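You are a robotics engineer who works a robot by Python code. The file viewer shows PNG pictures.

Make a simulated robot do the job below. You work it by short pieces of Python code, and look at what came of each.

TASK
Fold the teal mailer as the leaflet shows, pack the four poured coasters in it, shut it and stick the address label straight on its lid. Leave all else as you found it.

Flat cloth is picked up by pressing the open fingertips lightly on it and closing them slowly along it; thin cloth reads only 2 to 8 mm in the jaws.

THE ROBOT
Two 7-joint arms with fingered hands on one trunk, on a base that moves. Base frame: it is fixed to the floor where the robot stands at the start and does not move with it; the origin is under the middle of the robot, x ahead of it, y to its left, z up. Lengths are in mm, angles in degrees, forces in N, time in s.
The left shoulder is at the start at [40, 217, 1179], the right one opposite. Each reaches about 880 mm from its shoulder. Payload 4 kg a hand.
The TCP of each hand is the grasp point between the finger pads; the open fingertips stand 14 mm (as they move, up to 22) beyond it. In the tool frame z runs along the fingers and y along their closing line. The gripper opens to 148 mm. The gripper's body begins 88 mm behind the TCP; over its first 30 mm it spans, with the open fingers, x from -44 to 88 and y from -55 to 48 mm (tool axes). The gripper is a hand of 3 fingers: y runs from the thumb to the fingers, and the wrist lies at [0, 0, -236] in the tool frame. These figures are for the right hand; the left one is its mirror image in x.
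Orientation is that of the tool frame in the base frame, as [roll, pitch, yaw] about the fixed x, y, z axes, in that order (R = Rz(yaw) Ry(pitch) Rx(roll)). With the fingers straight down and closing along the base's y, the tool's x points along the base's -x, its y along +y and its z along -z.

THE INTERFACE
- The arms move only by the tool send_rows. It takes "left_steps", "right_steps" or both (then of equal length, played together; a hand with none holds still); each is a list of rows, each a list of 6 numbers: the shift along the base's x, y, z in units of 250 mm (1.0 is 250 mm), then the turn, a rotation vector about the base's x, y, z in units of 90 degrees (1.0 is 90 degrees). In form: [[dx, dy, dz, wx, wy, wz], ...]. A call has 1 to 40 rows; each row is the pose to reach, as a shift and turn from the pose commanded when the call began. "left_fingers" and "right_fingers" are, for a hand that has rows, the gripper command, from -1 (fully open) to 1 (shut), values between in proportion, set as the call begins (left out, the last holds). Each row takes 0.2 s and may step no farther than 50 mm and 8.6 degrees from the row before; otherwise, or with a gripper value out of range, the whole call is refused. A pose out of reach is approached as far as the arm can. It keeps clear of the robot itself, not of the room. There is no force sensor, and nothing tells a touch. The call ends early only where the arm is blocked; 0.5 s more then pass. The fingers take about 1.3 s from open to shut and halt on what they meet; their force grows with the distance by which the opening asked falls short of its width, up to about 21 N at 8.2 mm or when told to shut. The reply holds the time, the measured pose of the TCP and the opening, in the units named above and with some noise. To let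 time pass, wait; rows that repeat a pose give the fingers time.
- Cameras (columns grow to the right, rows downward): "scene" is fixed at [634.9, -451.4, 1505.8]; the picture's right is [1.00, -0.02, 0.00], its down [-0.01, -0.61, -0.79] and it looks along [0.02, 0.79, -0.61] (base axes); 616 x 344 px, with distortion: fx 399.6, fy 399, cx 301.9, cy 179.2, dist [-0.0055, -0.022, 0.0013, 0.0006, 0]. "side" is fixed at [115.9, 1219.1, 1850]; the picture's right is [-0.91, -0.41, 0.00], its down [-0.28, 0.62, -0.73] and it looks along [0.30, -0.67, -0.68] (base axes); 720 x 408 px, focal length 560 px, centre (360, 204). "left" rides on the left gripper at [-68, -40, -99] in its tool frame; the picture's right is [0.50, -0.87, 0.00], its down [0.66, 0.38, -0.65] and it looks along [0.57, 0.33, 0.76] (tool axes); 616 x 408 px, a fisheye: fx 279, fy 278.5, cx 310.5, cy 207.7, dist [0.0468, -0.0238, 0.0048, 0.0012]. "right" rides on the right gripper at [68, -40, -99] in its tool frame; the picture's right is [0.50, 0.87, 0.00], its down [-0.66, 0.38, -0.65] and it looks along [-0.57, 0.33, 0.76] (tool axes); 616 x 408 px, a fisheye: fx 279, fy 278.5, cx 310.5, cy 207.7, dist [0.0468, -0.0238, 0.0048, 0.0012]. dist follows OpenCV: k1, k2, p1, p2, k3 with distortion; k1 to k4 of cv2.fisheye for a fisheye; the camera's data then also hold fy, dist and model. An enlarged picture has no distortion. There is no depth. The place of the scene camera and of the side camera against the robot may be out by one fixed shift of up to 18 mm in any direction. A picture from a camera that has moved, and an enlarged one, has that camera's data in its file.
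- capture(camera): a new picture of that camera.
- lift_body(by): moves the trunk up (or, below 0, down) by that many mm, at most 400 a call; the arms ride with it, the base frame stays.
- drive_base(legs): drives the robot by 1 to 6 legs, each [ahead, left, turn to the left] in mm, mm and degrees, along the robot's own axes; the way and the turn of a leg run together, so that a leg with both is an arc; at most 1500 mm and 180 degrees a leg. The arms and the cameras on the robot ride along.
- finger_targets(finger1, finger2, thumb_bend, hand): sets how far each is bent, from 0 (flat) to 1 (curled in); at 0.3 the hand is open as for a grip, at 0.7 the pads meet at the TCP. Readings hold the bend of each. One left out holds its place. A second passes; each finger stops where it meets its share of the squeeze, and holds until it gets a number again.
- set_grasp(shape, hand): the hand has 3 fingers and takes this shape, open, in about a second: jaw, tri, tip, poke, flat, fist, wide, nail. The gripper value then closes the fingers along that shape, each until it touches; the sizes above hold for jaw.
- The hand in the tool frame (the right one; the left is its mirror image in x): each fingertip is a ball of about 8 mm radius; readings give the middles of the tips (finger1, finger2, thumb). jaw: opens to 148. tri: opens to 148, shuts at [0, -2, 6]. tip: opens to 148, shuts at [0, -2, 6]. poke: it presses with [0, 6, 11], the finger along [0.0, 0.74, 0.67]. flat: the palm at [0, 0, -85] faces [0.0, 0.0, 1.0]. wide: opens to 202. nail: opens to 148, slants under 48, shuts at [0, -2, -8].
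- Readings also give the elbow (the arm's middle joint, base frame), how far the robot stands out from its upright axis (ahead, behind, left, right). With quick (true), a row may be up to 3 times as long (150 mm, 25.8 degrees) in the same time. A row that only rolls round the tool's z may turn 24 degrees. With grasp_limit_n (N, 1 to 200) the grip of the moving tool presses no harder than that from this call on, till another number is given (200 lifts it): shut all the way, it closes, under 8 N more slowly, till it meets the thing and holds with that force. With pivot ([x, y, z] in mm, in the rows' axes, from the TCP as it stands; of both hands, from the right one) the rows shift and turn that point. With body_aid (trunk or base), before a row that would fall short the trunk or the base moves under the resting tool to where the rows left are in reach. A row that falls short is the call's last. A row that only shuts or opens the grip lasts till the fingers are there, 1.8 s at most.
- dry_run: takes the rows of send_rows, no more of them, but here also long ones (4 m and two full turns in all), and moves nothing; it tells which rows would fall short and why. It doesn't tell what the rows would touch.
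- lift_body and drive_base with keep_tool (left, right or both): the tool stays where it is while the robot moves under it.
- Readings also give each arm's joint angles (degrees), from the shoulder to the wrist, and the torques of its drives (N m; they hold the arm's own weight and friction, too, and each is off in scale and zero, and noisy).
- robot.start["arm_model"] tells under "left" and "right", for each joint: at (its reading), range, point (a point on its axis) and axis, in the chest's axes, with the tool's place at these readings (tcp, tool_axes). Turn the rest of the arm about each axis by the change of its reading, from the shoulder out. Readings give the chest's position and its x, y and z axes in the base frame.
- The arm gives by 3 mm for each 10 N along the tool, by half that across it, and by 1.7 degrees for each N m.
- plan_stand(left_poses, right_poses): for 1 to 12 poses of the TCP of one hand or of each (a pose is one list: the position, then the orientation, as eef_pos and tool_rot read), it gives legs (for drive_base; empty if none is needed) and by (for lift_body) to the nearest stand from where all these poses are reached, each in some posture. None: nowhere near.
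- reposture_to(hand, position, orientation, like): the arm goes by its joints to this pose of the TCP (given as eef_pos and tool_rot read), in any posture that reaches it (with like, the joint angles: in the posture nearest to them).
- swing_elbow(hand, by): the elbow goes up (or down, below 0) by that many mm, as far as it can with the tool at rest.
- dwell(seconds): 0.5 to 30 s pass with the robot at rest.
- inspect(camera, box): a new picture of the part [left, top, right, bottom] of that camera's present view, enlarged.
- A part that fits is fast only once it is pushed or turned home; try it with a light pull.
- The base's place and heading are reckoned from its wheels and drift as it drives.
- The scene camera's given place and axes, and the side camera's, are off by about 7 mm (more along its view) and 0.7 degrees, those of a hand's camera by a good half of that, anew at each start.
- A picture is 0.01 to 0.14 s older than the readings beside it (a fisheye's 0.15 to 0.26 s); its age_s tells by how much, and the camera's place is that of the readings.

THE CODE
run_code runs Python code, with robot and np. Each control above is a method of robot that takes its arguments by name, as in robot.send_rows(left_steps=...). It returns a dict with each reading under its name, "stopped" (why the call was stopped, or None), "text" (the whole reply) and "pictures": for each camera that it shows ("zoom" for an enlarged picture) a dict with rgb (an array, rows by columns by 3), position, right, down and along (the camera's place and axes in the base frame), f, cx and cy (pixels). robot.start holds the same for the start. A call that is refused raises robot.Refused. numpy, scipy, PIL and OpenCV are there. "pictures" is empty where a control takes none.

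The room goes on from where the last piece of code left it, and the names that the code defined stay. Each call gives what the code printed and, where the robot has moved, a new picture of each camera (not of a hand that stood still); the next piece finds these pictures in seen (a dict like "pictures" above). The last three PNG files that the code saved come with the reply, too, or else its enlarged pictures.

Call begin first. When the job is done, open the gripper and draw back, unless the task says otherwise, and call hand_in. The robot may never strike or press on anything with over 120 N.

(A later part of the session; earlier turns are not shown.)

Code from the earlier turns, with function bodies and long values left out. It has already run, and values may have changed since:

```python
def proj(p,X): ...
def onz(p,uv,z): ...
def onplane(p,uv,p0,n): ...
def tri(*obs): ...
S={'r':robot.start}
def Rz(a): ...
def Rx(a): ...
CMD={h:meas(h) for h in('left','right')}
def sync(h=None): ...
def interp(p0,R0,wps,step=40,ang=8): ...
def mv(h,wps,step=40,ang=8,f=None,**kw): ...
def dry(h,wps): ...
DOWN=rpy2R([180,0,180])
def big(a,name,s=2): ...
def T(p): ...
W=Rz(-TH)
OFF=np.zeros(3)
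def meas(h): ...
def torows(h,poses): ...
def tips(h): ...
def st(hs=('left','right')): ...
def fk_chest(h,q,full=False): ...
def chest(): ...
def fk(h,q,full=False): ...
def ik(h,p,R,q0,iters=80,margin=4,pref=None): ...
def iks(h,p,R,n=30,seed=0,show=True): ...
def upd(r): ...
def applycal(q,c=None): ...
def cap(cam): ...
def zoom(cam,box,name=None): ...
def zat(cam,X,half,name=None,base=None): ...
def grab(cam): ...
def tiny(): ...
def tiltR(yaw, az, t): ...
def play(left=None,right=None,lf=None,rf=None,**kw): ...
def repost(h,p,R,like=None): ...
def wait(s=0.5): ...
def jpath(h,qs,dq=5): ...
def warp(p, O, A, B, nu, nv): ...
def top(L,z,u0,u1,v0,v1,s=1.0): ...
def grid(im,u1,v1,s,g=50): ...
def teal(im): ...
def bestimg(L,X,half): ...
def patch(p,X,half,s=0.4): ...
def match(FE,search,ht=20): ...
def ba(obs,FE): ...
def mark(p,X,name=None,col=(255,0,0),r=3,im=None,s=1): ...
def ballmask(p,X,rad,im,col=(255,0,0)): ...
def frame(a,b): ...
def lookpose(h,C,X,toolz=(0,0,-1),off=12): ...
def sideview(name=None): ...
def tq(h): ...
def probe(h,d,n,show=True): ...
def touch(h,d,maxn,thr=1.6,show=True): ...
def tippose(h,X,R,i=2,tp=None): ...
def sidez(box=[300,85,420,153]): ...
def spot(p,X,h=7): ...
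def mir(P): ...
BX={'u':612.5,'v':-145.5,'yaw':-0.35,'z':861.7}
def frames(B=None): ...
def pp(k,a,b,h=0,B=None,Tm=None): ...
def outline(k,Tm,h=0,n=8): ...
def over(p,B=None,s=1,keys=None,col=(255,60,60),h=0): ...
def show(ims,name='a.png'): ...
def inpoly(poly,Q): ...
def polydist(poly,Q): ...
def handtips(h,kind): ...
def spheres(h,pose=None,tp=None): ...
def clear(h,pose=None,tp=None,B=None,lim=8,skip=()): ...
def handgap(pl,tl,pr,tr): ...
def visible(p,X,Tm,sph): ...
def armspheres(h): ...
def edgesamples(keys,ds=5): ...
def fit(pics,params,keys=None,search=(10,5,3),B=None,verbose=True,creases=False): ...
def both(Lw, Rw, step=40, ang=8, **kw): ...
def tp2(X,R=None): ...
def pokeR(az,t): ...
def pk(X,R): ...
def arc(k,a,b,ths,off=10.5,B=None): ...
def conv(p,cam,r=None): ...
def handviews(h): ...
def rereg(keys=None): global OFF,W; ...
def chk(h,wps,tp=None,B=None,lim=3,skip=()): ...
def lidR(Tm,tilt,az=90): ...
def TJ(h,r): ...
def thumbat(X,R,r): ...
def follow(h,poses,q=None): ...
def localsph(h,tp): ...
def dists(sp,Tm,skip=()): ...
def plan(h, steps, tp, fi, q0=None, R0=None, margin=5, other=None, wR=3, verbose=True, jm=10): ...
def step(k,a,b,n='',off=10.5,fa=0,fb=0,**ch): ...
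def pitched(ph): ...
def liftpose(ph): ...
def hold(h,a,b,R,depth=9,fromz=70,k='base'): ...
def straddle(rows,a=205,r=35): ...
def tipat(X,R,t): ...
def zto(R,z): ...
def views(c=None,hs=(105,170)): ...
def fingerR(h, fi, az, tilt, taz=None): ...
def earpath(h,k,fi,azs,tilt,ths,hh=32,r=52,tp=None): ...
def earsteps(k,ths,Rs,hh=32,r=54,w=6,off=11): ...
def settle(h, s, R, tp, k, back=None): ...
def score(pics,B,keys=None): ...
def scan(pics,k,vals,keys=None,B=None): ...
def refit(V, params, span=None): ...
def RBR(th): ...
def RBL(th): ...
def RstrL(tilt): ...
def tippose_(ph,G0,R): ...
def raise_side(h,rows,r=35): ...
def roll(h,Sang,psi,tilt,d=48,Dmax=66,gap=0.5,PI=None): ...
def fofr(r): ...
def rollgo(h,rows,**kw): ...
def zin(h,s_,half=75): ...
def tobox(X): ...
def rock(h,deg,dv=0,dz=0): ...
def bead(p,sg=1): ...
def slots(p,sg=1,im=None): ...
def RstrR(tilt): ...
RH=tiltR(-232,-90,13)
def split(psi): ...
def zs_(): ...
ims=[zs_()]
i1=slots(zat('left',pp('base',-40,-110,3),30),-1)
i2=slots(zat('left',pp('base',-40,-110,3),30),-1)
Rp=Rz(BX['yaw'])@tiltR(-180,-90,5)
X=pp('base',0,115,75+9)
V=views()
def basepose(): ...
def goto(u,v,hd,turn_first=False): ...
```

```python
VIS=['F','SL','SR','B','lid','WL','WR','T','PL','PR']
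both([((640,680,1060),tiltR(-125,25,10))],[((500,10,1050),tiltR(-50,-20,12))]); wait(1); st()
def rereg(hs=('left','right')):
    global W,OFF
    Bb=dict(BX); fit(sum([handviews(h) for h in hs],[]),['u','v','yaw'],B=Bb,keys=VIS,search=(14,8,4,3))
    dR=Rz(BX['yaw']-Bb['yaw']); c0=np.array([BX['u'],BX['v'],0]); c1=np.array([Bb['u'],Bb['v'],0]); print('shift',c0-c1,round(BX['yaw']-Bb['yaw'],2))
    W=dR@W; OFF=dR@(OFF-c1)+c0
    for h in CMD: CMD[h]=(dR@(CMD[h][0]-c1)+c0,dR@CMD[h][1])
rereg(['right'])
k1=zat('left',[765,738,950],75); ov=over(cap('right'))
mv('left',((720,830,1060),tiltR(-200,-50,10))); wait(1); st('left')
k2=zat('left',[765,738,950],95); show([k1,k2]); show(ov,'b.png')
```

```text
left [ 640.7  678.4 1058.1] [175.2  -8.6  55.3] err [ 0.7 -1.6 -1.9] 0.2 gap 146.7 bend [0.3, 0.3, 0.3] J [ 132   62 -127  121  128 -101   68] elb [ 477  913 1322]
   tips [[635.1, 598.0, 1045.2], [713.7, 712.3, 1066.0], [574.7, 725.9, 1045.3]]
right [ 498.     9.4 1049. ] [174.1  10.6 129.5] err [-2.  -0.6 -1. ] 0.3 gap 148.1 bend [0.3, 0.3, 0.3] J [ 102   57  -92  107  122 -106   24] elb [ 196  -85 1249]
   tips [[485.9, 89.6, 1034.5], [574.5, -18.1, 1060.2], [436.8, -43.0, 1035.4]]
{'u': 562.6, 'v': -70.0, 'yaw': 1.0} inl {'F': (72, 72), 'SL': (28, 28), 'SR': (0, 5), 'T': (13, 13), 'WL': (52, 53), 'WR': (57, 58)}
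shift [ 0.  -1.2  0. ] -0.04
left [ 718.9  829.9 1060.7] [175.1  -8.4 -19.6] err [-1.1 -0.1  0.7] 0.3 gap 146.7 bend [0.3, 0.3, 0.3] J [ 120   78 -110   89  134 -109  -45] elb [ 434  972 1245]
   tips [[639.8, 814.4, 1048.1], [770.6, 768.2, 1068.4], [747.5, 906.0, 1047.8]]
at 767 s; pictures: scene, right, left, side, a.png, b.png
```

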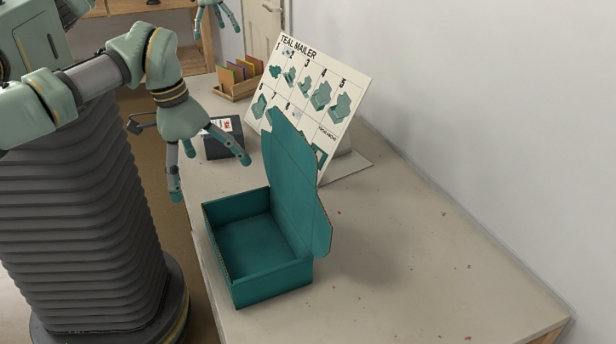

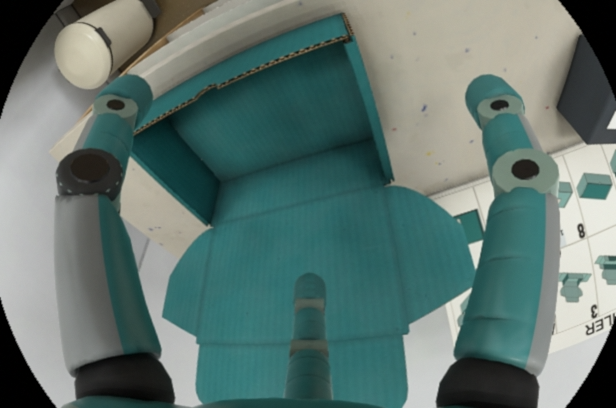

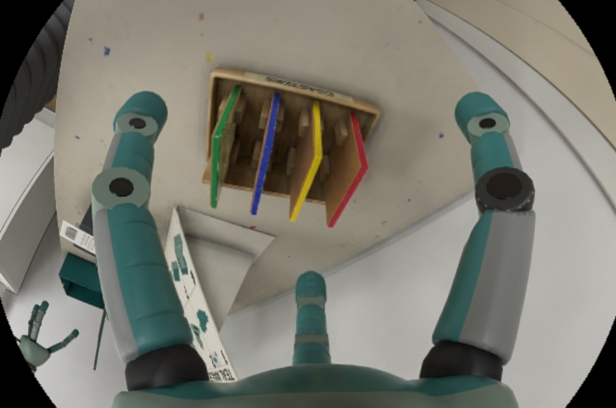

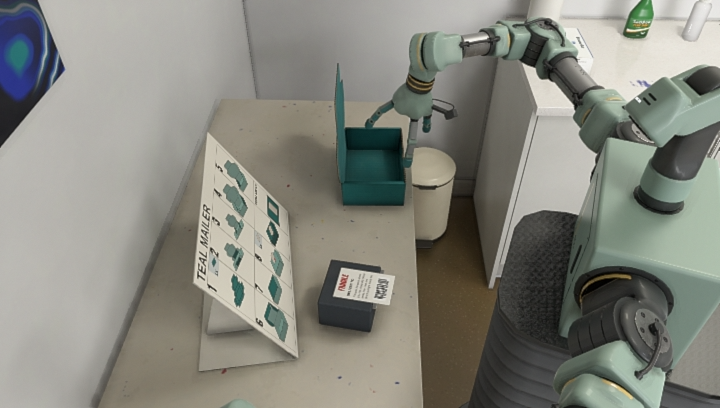

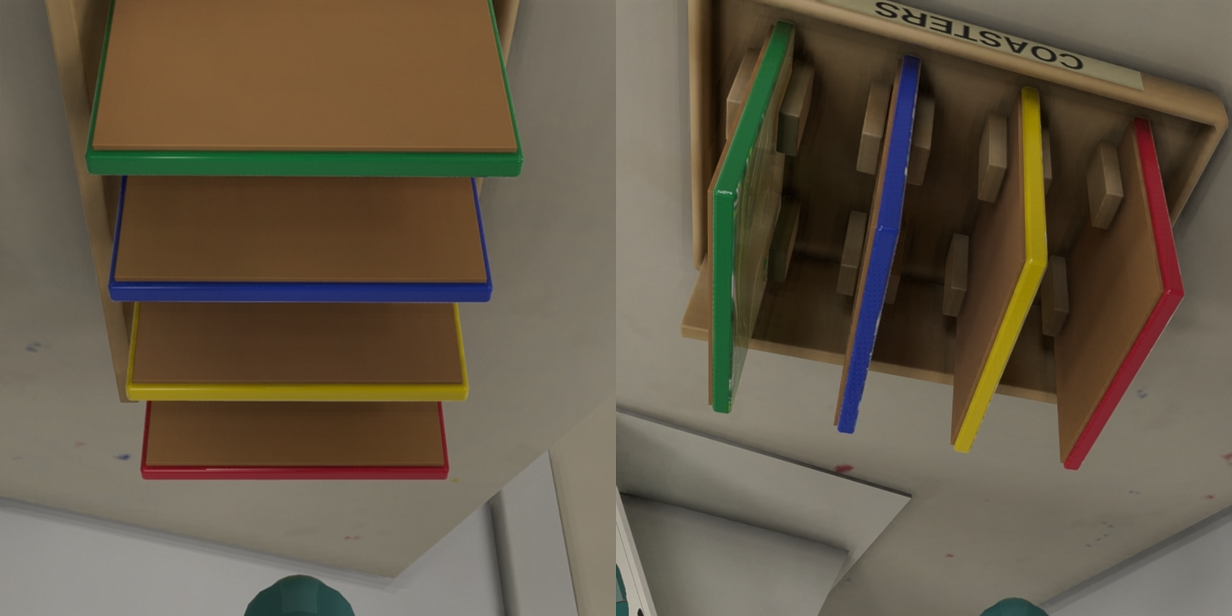

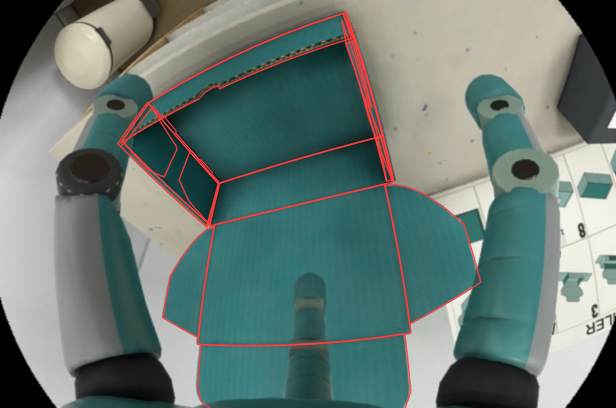

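```python
CO={}
for n,a1,a2,b1,b2,c2 in[('green',(521,165),(725,192),(88,162),(722,410),(786,24)),('blue',(490,293),(886,229),(111,291),(846,431),(912,58)),('yellow',(467,392),(1036,262),(128,391),(962,449),(1031,89)),('red',(447,473),(1174,293),(142,472),(1072,467),(1142,120))]:
    A,ea=tri((k1,a1),(k2,(a2[0]-616,a2[1]))); Bq,eb=tri((k1,b1),(k2,(b2[0]-616,b2[1]))); e=(A-Bq)/np.linalg.norm(A-Bq)
    C=onplane(k2,(c2[0]-616,c2[1]),A,e); dn=(C-A)/np.linalg.norm(C-A); nrm=np.cross(dn,e)
    CO[n]=dict(top=(A+Bq)/2,e=e,dn=dn,n=nrm)
    print(n,A,ea,Bq,eb,'w',np.linalg.norm(A-Bq).round(1),'h',np.linalg.norm(C-A).round(1),'az',np.degrees(np.arctan2(nrm[1],nrm[0])).round(1),'lean',np.degrees(np.arcsin(nrm[2])).round(1))
g=CO['green']['top']
print('tile',(onz(k2,(733-616,300),g[2])-onz(k2,(715-616,300),g[2]))@CO['green']['n'],'cork',(onz(k2,(715-616,300),g[2])-onz(k2,(709-616,300),g[2]-2))@CO['green']['n'])
```

```text
green [684.5 752.8 962.6] [0.3, 0.3] [724.  664.5 962.4] [0.3, 0.3] w 96.8 h 94.9 az 24.1 lean -0.0
blue [724.4 770.3 962.9] [0.3, 0.3] [764.2 682.4 962.4] [0.1, 0.1] w 96.6 h 95.2 az 24.4 lean 0.0
yellow [764.5 788.3 962.7] [0.1, 0.1] [804.5 700.2 961.9] [0.3, 0.3] w 96.8 h 95.0 az 24.5 lean 0.0
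red [804.8 806.  962.7] [0.2, 0.2] [845.3 718.1 961.7] [0.2, 0.2] w 96.8 h 94.2 az 24.7 lean -0.2
tile 5.293355696689059 cork 2.2122504882022938
at 767 s; pictures: none, as the robot has not moved
```

```python
def fine(h,P,n=2,tol=1.2):
    P=(np.array(P[0],float),P[1])
    for i in range(n):
        e=meas(h)[0]-P[0]
        if np.abs(e).max()<tol: break
        play(**{h:[(CMD[h][0]-e*0.8,P[1])]*2})
    return meas(h)[0]-P[0]
def pickpose(n,dn=3,up=0):
    c=CO[n]; nr=c['n'].copy(); nr[2]=0; nr/=np.linalg.norm(nr); R=frame([0,0,-1],nr)@frame([0,0,1],[0,1,0]).T
    return (c['top']+nr*dn+[0,0,-15+up],R)
def cframe(C,az,t):
    # coaster with its pinched edge toward azimuth az, raised by t
    a=np.radians(az); y=np.array([np.cos(a)*np.cos(np.radians(t)),np.sin(a)*np.cos(np.radians(t)),np.sin(np.radians(t))]); x=np.array([np.sin(a),-np.cos(a),0]); return np.array(C,float),np.array([x,y,np.cross(x,y)]).T
def leftof(C,Rc): return (C+Rc@[0,48.5-15,3],frame(-Rc[:,1],Rc[:,2])@frame([0,0,1],[0,1,0]).T)
def rightof(C,Rc,back=0,dy=8.5): return (C+Rc@[0,dy,6+back],frame(-Rc[:,2],Rc[:,1])@frame([0,0,1],[0,1,0]).T)
HC,HR=cframe([560,190,990],72,25); HL=leftof(HC,HR); HRr=rightof(HC,HR)
print('gap',handgap(HL,TJ('left',14),HRr,TJ('right',65)),handgap(HL,TJ('left',24),HRr,TJ('right',76)),clear('right',HRr,TJ('right',76),lim=25),clear('right',rightof(HC,HR,60),TJ('right',76),lim=25))
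sp,nm=spheres('left',HL,TJ('left',14)); print('lowest over dispenser',[(n,(s[2]-s[3]).round()) for s,n in zip(sp,nm) if s[1]+s[3]>305 and s[2]-s[3]<1000],dists(sp,frames())[-1].min())
for n in('green','red'):
    w=[pickpose(n,5,60),pickpose(n),pickpose(n,3,130),((650,560,1100),Rz(-130)@DOWN),((600,330,1080),tiltR(-185,-108,35)),HL]
    print(n,dry('left',w).split('\n')[0],[o[0] for o in follow('left',w)])
PC,PR=cframe(pp('base',0,0,8),90+BX['yaw'],0); Pp=rightof(PC,PR)
w=[rightof(HC,HR,60),HRr,((550,120,1050),tiltR(-10,80,10)),(Pp[0]+[-5,0,140],Pp[1]),Pp]
print(dry('right',w).split('\n')[0],[o[0] for o in follow('right',w)],clear('right',Pp,TJ('right',72),lim=15))
```

```text
gap (13, '1M', '1M') (10, '1M', '1M') {} {}
lowest over dispenser [(np.str_('tP'), np.float64(998.0)), (np.str_('tP'), np.float64(993.0)), (np.str_('cam'), np.float64(992.0))] 125.33067713745032
green every row is in reach [[120, 61, -127, 95, 132, -94, 100], [98, 64, -105, 96, 122, -98, 104], [110, 63, -99, 93, 141, -122, 116], [101, 47, -81, 103, 149, -132, 85], [72, 25, -48, 99, 128, -113, 30], [50, 17, -45, 94, 108, -75, -16]]
red every row is in reach [[106, 48, -119, 50, 141, -101, 73], [91, 51, -99, 51, 127, -102, 76], [103, 48, -94, 46, 136, -125, 86], [104, 48, -86, 103, 148, -127, 81], [75, 27, -53, 99, 127, -107, 27], [53, 19, -49, 94, 109, -70, -17]]
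every row is in reach [[88, 42, -75, 96, 136, -101, -6], [84, 40, -79, 97, 128, -92, -9], [98, 40, -88, 91, 139, -110, -13], [92, 43, -84, 66, 129, -120, -46], [77, 41, -83, 62, 113, -102, -58]] {'base': ('1D!', -2), 'F': ('1M', 2), 'B': ('2M', 3), 'table': ('1D!', 0)}
at 767 s; pictures: scene, side
```

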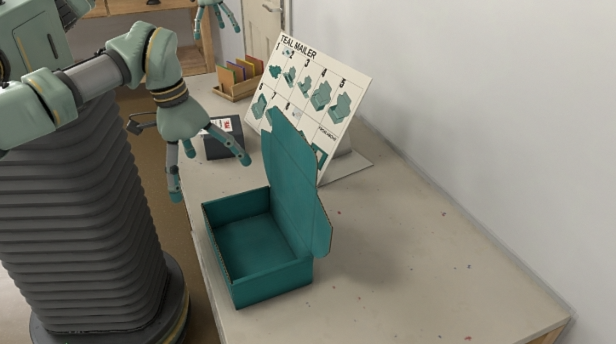

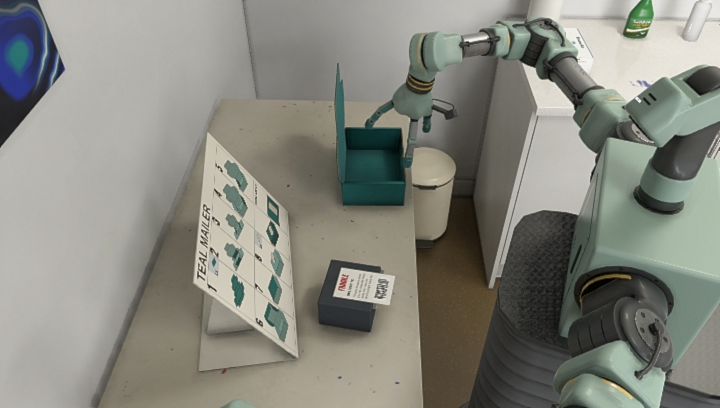

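```python
import inspect as _i
st()
L=cap('left'); Sd=cap('side'); Sc=cap('scene'); Rr=cap('right')
show([L,Rr],'a.png'); show([Sd,Sc],'b.png')
for n in CO: print(n, pickpose(n,5,60))
```

```text
left [ 718.9  829.9 1060.7] [175.1  -8.4 -19.6] err [-1.1 -0.1  0.7] 0.3 gap 146.7 bend [0.3, 0.3, 0.3] J [ 120   78 -110   89  134 -109  -45] elb [ 434  972 1245]
   tips [[639.8, 814.4, 1048.1], [770.6, 768.2, 1068.4], [747.5, 906.0, 1047.8]]
right [ 498.3    8.6 1050.2] [174.1  10.6 129.5] err [-1.8 -0.2  0.2] 0.3 gap 148.1 bend [0.3, 0.3, 0.3] J [ 102   57  -92  107  122 -106   24] elb [ 195  -85 1249]
   tips [[486.3, 88.7, 1035.7], [574.9, -19.0, 1061.4], [437.1, -43.8, 1036.6]]
green (array([ 708.8,  710.7, 1007.5]), array([[-0.4,  0.9,  0. ],
       [ 0.9,  0.4,  0. ],
       [ 0. ,  0. , -1. ]]))
blue (array([ 748.9,  728.4, 1007.7]), array([[-0.4,  0.9,  0. ],
       [ 0.9,  0.4,  0. ],
       [ 0. ,  0. , -1. ]]))
yellow (array([ 789.1,  746.3, 1007.3]), array([[-0.4,  0.9,  0. ],
       [ 0.9,  0.4,  0. ],
       [ 0. ,  0. , -1. ]]))
red (array([ 829.6,  764.2, 1007.2]), array([[-0.4,  0.9,  0. ],
       [ 0.9,  0.4,  0. ],
       [ 0. ,  0. , -1. ]]))
at 767 s; pictures: a.png, b.png
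```

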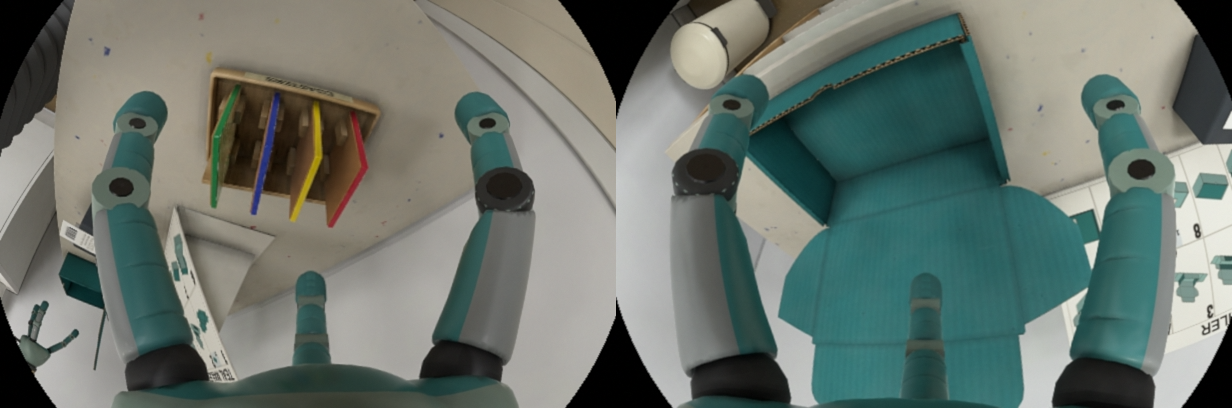

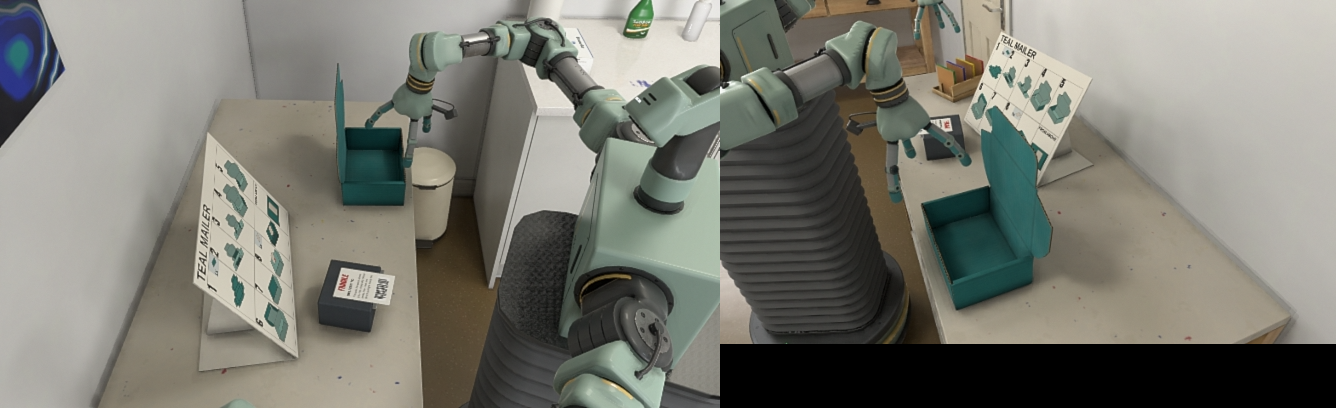

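```python
P60=pickpose('green',5,60)
w=[((720,790,1075),Rz(-135)@DOWN),(P60[0]+[0,0,40],P60[1]),P60]
print(dry('left',w))
mv('left',w,f=0.56); st('left')
L=cap('left'); 
im=L['rgb'].copy()
import cv2
for n in CO:
    c=CO[n]
    for s in(-48.5,0,48.5):
        uv=proj(L,c['top']+c['e']*s)[0]; cv2.circle(im,(int(uv[0]),int(uv[1])),2,(255,255,255),-1)
show([im],'a.png')
```

```text
every row is in reach
left fingertips at the last pose, as now bent (base frame): [[472.0, 903.0, 1001.0], [371.0, 1002.0, 1001.0], [335.0, 865.0, 1001.0]]
left [ 709.1  710.5 1007.4] [-179.8   -0.2  113.9] err [ 0.3 -0.2 -0.1] 0.3 gap 31.4 bend [0.62, 0.61, 0.62] J [ 119   62 -124   96  132  -97  103] elb [ 502  901 1281]
   tips [[728.7, 696.0, 1001.0], [711.9, 734.8, 1001.2], [687.4, 700.4, 1000.9]]
at 772 s; pictures: scene, left, side, a.png
```

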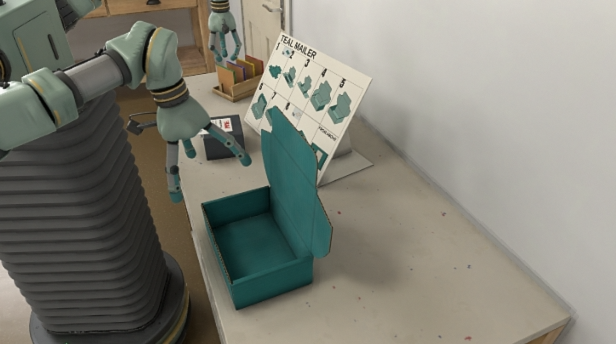

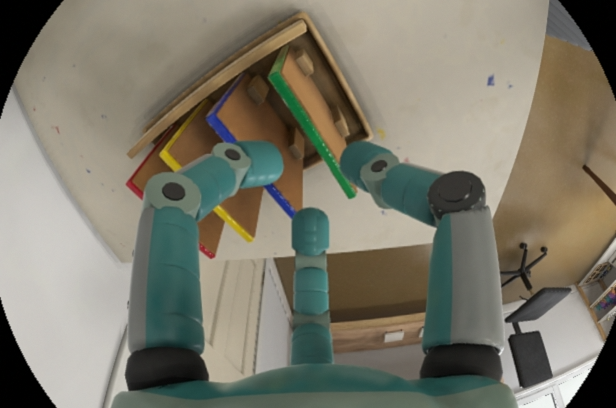

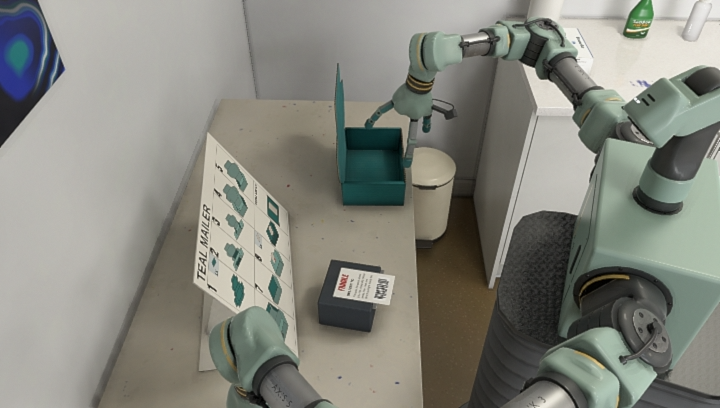

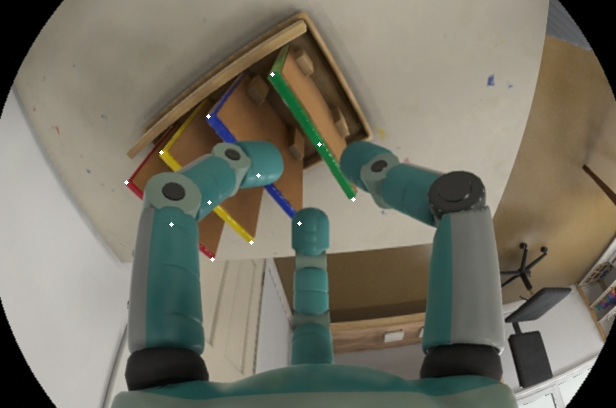

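```python
mv('left',[pickpose('green',5,25)],step=20); print(fine('left',pickpose('green',5,25)))
off=CMD['left'][0]-pickpose('green',5,25)[0]
mv('left',[(pickpose('green',5)[0]+off,P60[1]),(pickpose('green',3)[0]+off,P60[1])],step=10); st('left')
z=zat('scene',CO['green']['top'],45); show([z],'a.png')
```

```text
[-0.4  0.8 -0.3]
left [705.2 710.6 945.4] [-179.9   -0.2  114. ] err [-1.2 -0.4 -1. ] 0.2 gap 31.4 bend [0.62, 0.61, 0.62] J [ 111   62 -123   98  124  -88  101] elb [ 505  903 1254]
   tips [[724.9, 696.2, 939.0], [708.1, 734.9, 939.3], [683.6, 700.5, 938.8]]
at 774 s; pictures: scene, left, side, a.png
```

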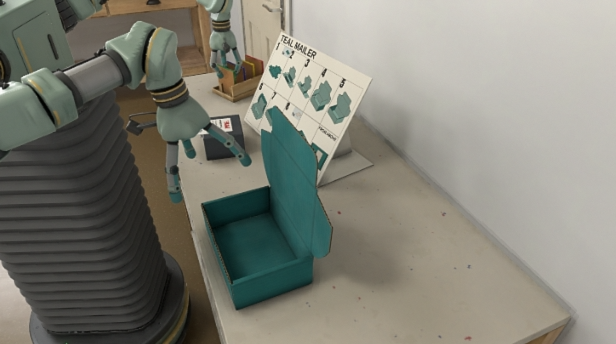

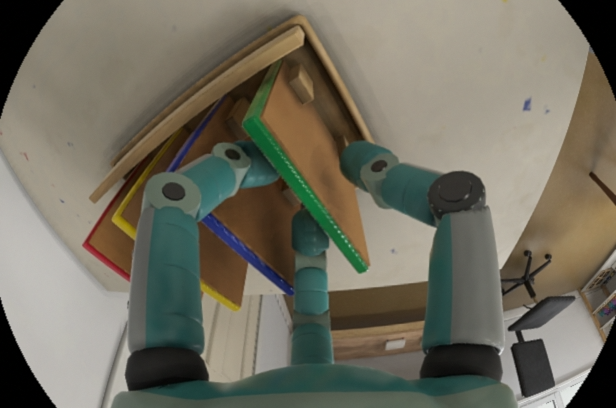

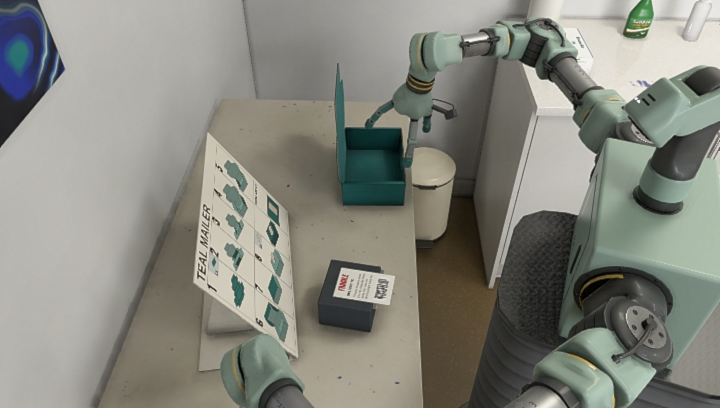

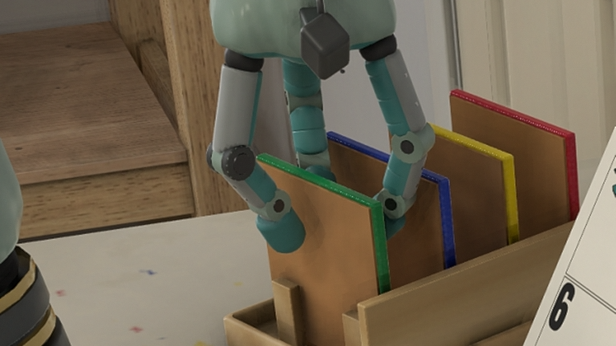

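```python
play(left=[CMD['left']]*2,lf=1.0,grasp_limit_n=200); wait(0.6); st('left')
p,R=CMD['left']
mv('left',[(p+[0,0,30],R)],step=10); st('left')
z=zat('scene',CO['green']['top'],45); show([z],'a.png')
```

```text
left [705.3 710.  945.8] [-179.9   -0.2  113.9] err [-1.1 -1.1 -0.6] 0.3 gap 9.2 bend [0.71, 0.71, 0.66] J [ 111   62 -123   98  123  -88  101] elb [ 509  903 1255]
   tips [[712.2, 708.6, 941.7], [707.2, 718.3, 941.9], [693.5, 704.5, 941.0]]
left [705.8 710.3 975.2] [-179.9   -0.1  114. ] err [-0.6 -0.7 -1.2] 0.2 gap 9.2 bend [0.71, 0.71, 0.66] J [ 114   62 -123   98  127  -93  102] elb [ 507  903 1269]
   tips [[712.7, 708.9, 971.1], [707.6, 718.6, 971.3], [693.9, 704.9, 970.4]]
at 777 s; pictures: scene, left, side, a.png
```

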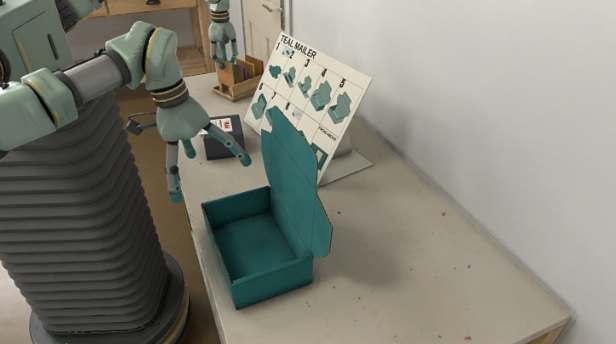

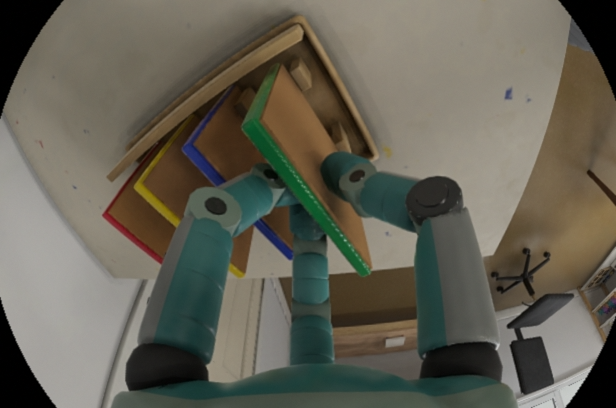

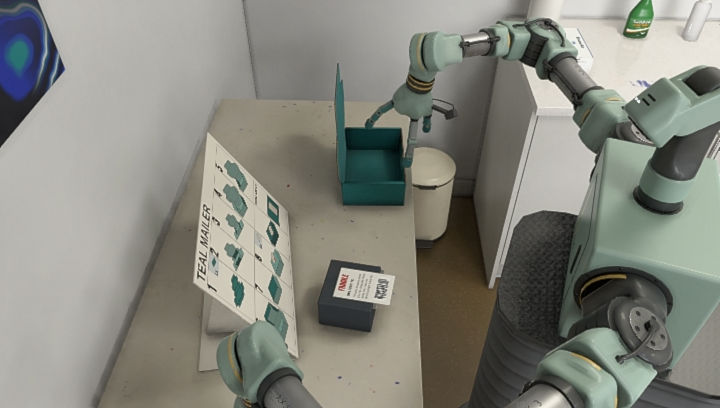

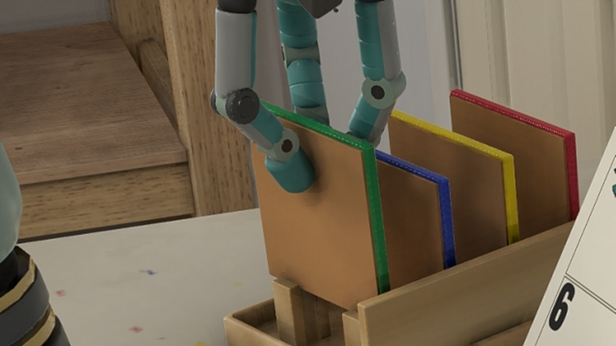

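```python
p,R=CMD['left']
mv('left',[(p+[0,0,100],R)],step=20)
mv('left',[((650,560,1100),Rz(-130)@DOWN),((600,330,1080),tiltR(-185,-108,35))],step=30,ang=7); st()
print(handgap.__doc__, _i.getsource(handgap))
z=zat('side',meas('left')[0],120); z2=zat('scene',meas('left')[0],80); show([z,z2],'a.png')
```

```text
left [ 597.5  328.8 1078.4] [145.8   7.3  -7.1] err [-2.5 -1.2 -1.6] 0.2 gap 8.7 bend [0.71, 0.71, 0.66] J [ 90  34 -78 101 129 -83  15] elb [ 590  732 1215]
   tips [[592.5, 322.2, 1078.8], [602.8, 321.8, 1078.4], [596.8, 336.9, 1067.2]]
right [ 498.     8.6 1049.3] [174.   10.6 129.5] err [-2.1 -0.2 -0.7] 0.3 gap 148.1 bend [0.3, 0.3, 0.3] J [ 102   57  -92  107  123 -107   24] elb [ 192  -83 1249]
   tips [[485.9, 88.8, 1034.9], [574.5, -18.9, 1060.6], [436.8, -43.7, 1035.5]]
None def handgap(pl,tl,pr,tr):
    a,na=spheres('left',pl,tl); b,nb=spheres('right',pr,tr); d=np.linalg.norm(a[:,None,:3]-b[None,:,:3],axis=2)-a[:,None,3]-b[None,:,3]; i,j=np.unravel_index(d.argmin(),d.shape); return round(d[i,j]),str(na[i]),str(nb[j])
at 784 s; pictures: scene, left, side, a.png
```

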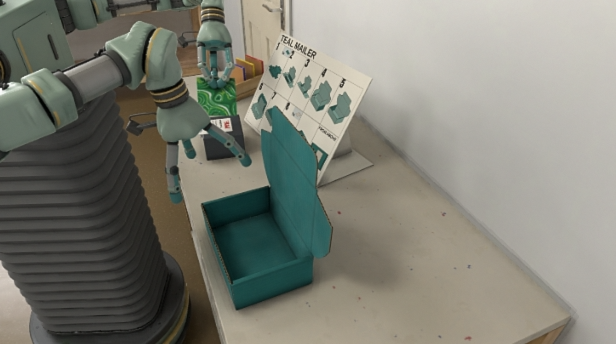

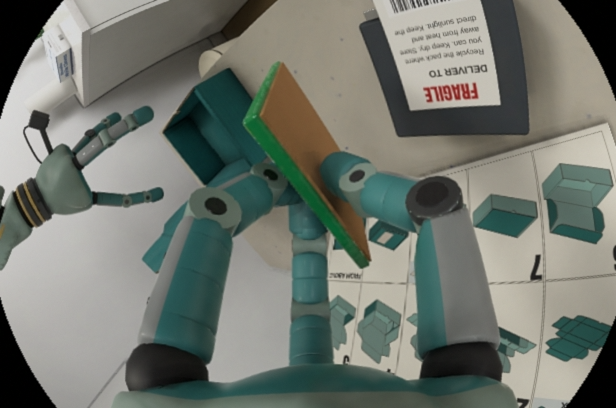

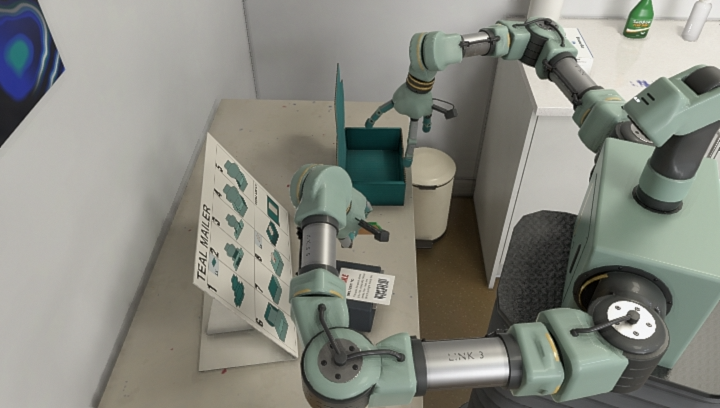

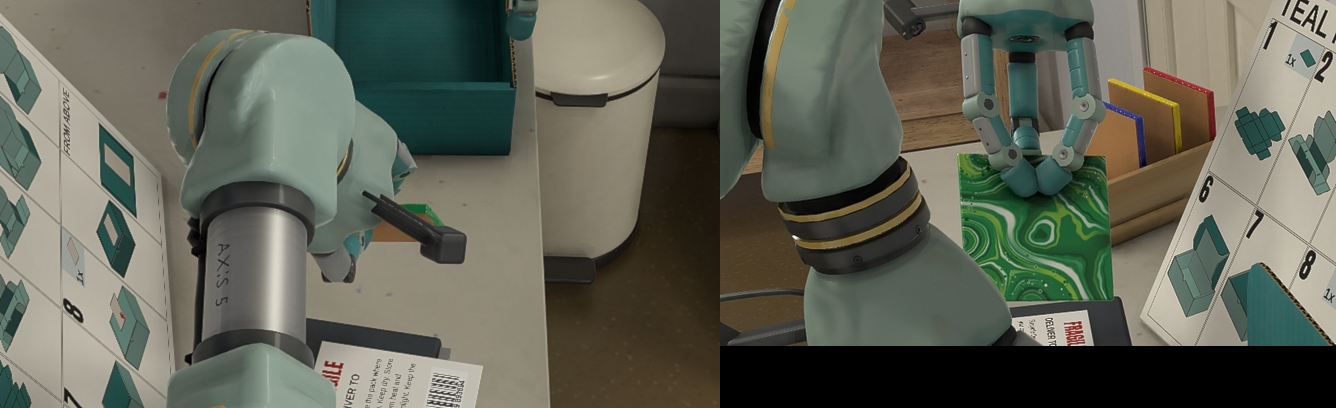

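```python
mv('left',[HL],step=25,ang=6); print(fine('left',HL)); st('left')
def cocorners(C,Rc,h=3.5): return np.array([C+Rc@[sx*48.5,sy*48.5,h] for sx,sy in((-1,-1),(1,-1),(1,1),(-1,1))])
def drawco(p,C,Rc,col=(255,0,255)):
    im=p['rgb'].copy()
    for h,c in((3.5,col),(-3.5,(255,255,0))):
        Q=cocorners(C,Rc,h)
        for X in Q:
            uv=proj(p,X)[0]; cv2.circle(im,(int(round(uv[0])),int(round(uv[1]))),2,c,-1)
    return im
z=zat('scene',HC,50); z2=zat('side',HC,60); L=cap('left'); Rr=cap('right')
show([drawco(z,HC,HR),drawco(z2,HC,HR)],'a.png'); show([drawco(L,HC,HR),drawco(Rr,HC,HR)],'b.png')
```

```text
[-0.7 -0.9 -0.3]
left [ 568.3  216.8 1006.6] [115.2   0.  -17.8] err [-0.7 -0.9 -0.3] 0.3 gap 8.8 bend [0.71, 0.71, 0.66] J [ 60  25 -62  96 112 -56 -20] elb [ 561  686 1050]
   tips [[562.5, 212.1, 1010.1], [572.6, 210.1, 1010.4], [568.5, 218.0, 992.8]]
at 786 s; pictures: scene, left, side, a.png, b.png
```

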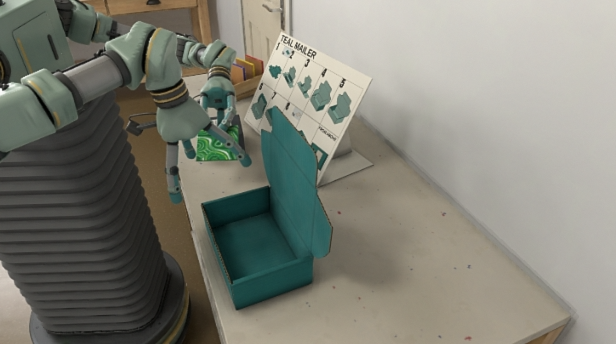

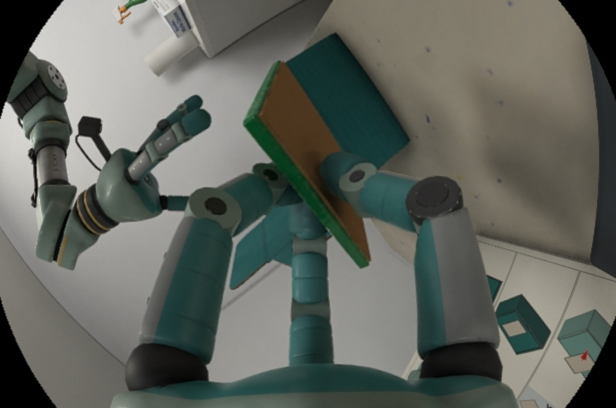

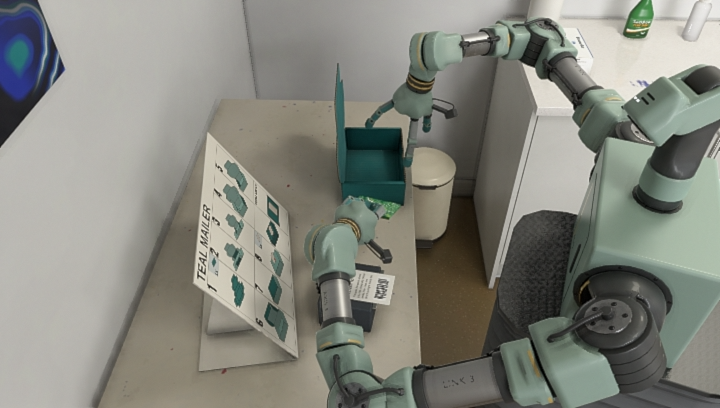

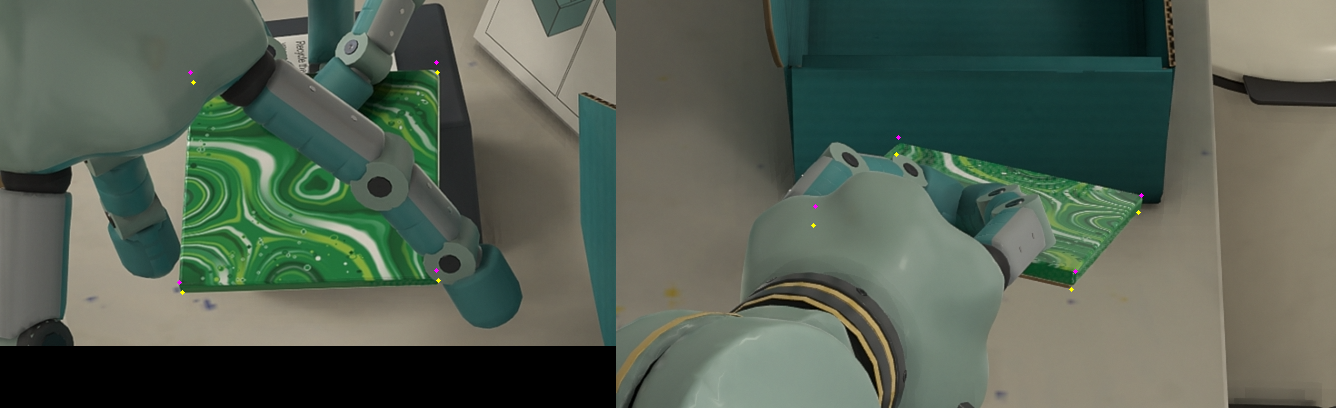

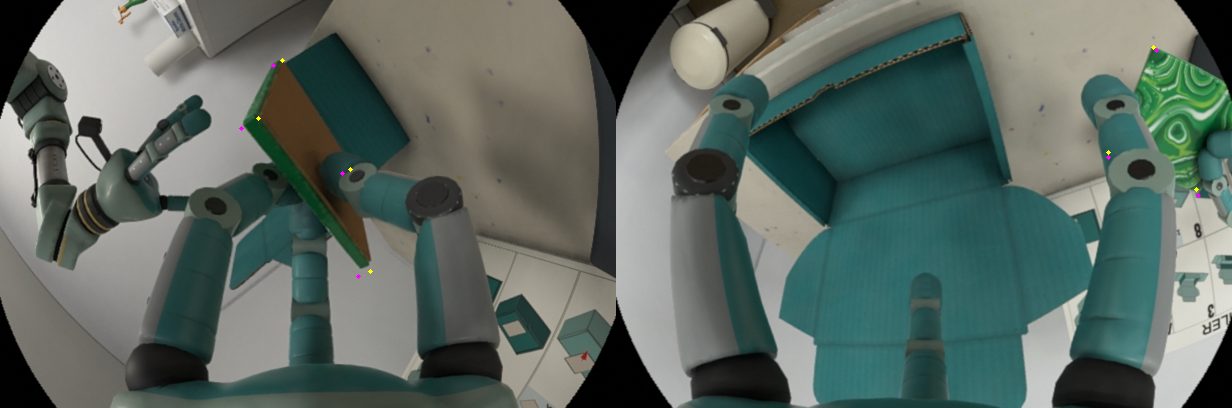

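```python
pre=rightof(HC,HR,60)
w=[((520,130,1065),pre[1]),pre]
print(chk('right',w,TJ('right',82)))
for q in interp(*CMD['right'],w+[HRr],20,8): print(handgap(CMD['left'],np.array(S['r']['left_fingertips']),q,TJ('right',78)),end=' ')
print(dry('right',w+[HRr]))
```

```text
{}
(122, '1D!', '1D!') (113, '1D!', '1D!') (107, '1D!', '1D!') (103, '1D!', '1D!') (100, '1M', '1D!') (93, '2D!', '2D!') (75, '2M', '2D!') (61, '2P', '2D!') (48, '2P', '2D!') (37, '2P', '2D!') (28, '2P', '2D!') (23, '2P', '2D!') (22, '2P', '2D') (21, '2P', '2M') every row is in reach
right fingertips at the last pose, as now bent (base frame): [[373.0, 423.0, 1010.0], [515.0, 433.0, 1011.0], [451.0, 317.0, 959.0]]
at 786 s; pictures: scene, side
```

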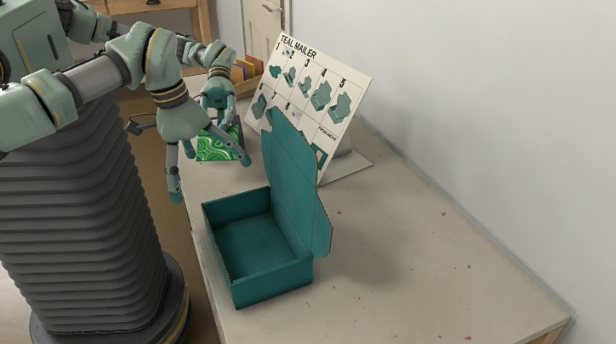

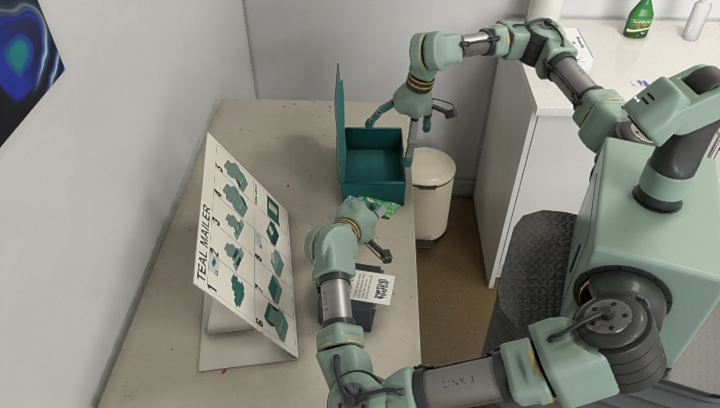

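```python
mv('right',w,step=30,f=-0.88); print(fine('right',pre)); st()
z=zat('scene',HC,60); z2=zat('side',HC,70); L=cap('left'); Rr=cap('right')
show([drawco(z,HC,HR),drawco(z2,HC,HR)],'a.png'); show([drawco(L,HC,HR),drawco(Rr,HC,HR)],'b.png')
```

```text
[-0.8 -0.9 -0.1]
left [ 569.3  216.  1006.6] [114.9  -0.1 -17.8] err [ 0.3 -1.6 -0.3] 0.3 gap 8.8 bend [0.71, 0.71, 0.66] J [ 60  25 -62  96 112 -56 -20] elb [ 563  687 1046]
   tips [[563.5, 211.4, 1010.1], [573.6, 209.4, 1010.5], [569.5, 217.2, 992.8]]
right [ 552.9  169.9 1053.3] [155.1   0.  161.9] err [-1.8 -2.9 -0.3] 0.1 gap 137.7 bend [0.33, 0.32, 0.33] J [ 92  44 -80  97 137 -97  -8] elb [ 277  -50 1218]
   tips [[500.7, 226.0, 1063.5], [628.6, 184.6, 1064.4], [531.8, 105.3, 1016.4]]
at 788 s; pictures: scene, right, side, a.png, b.png
```

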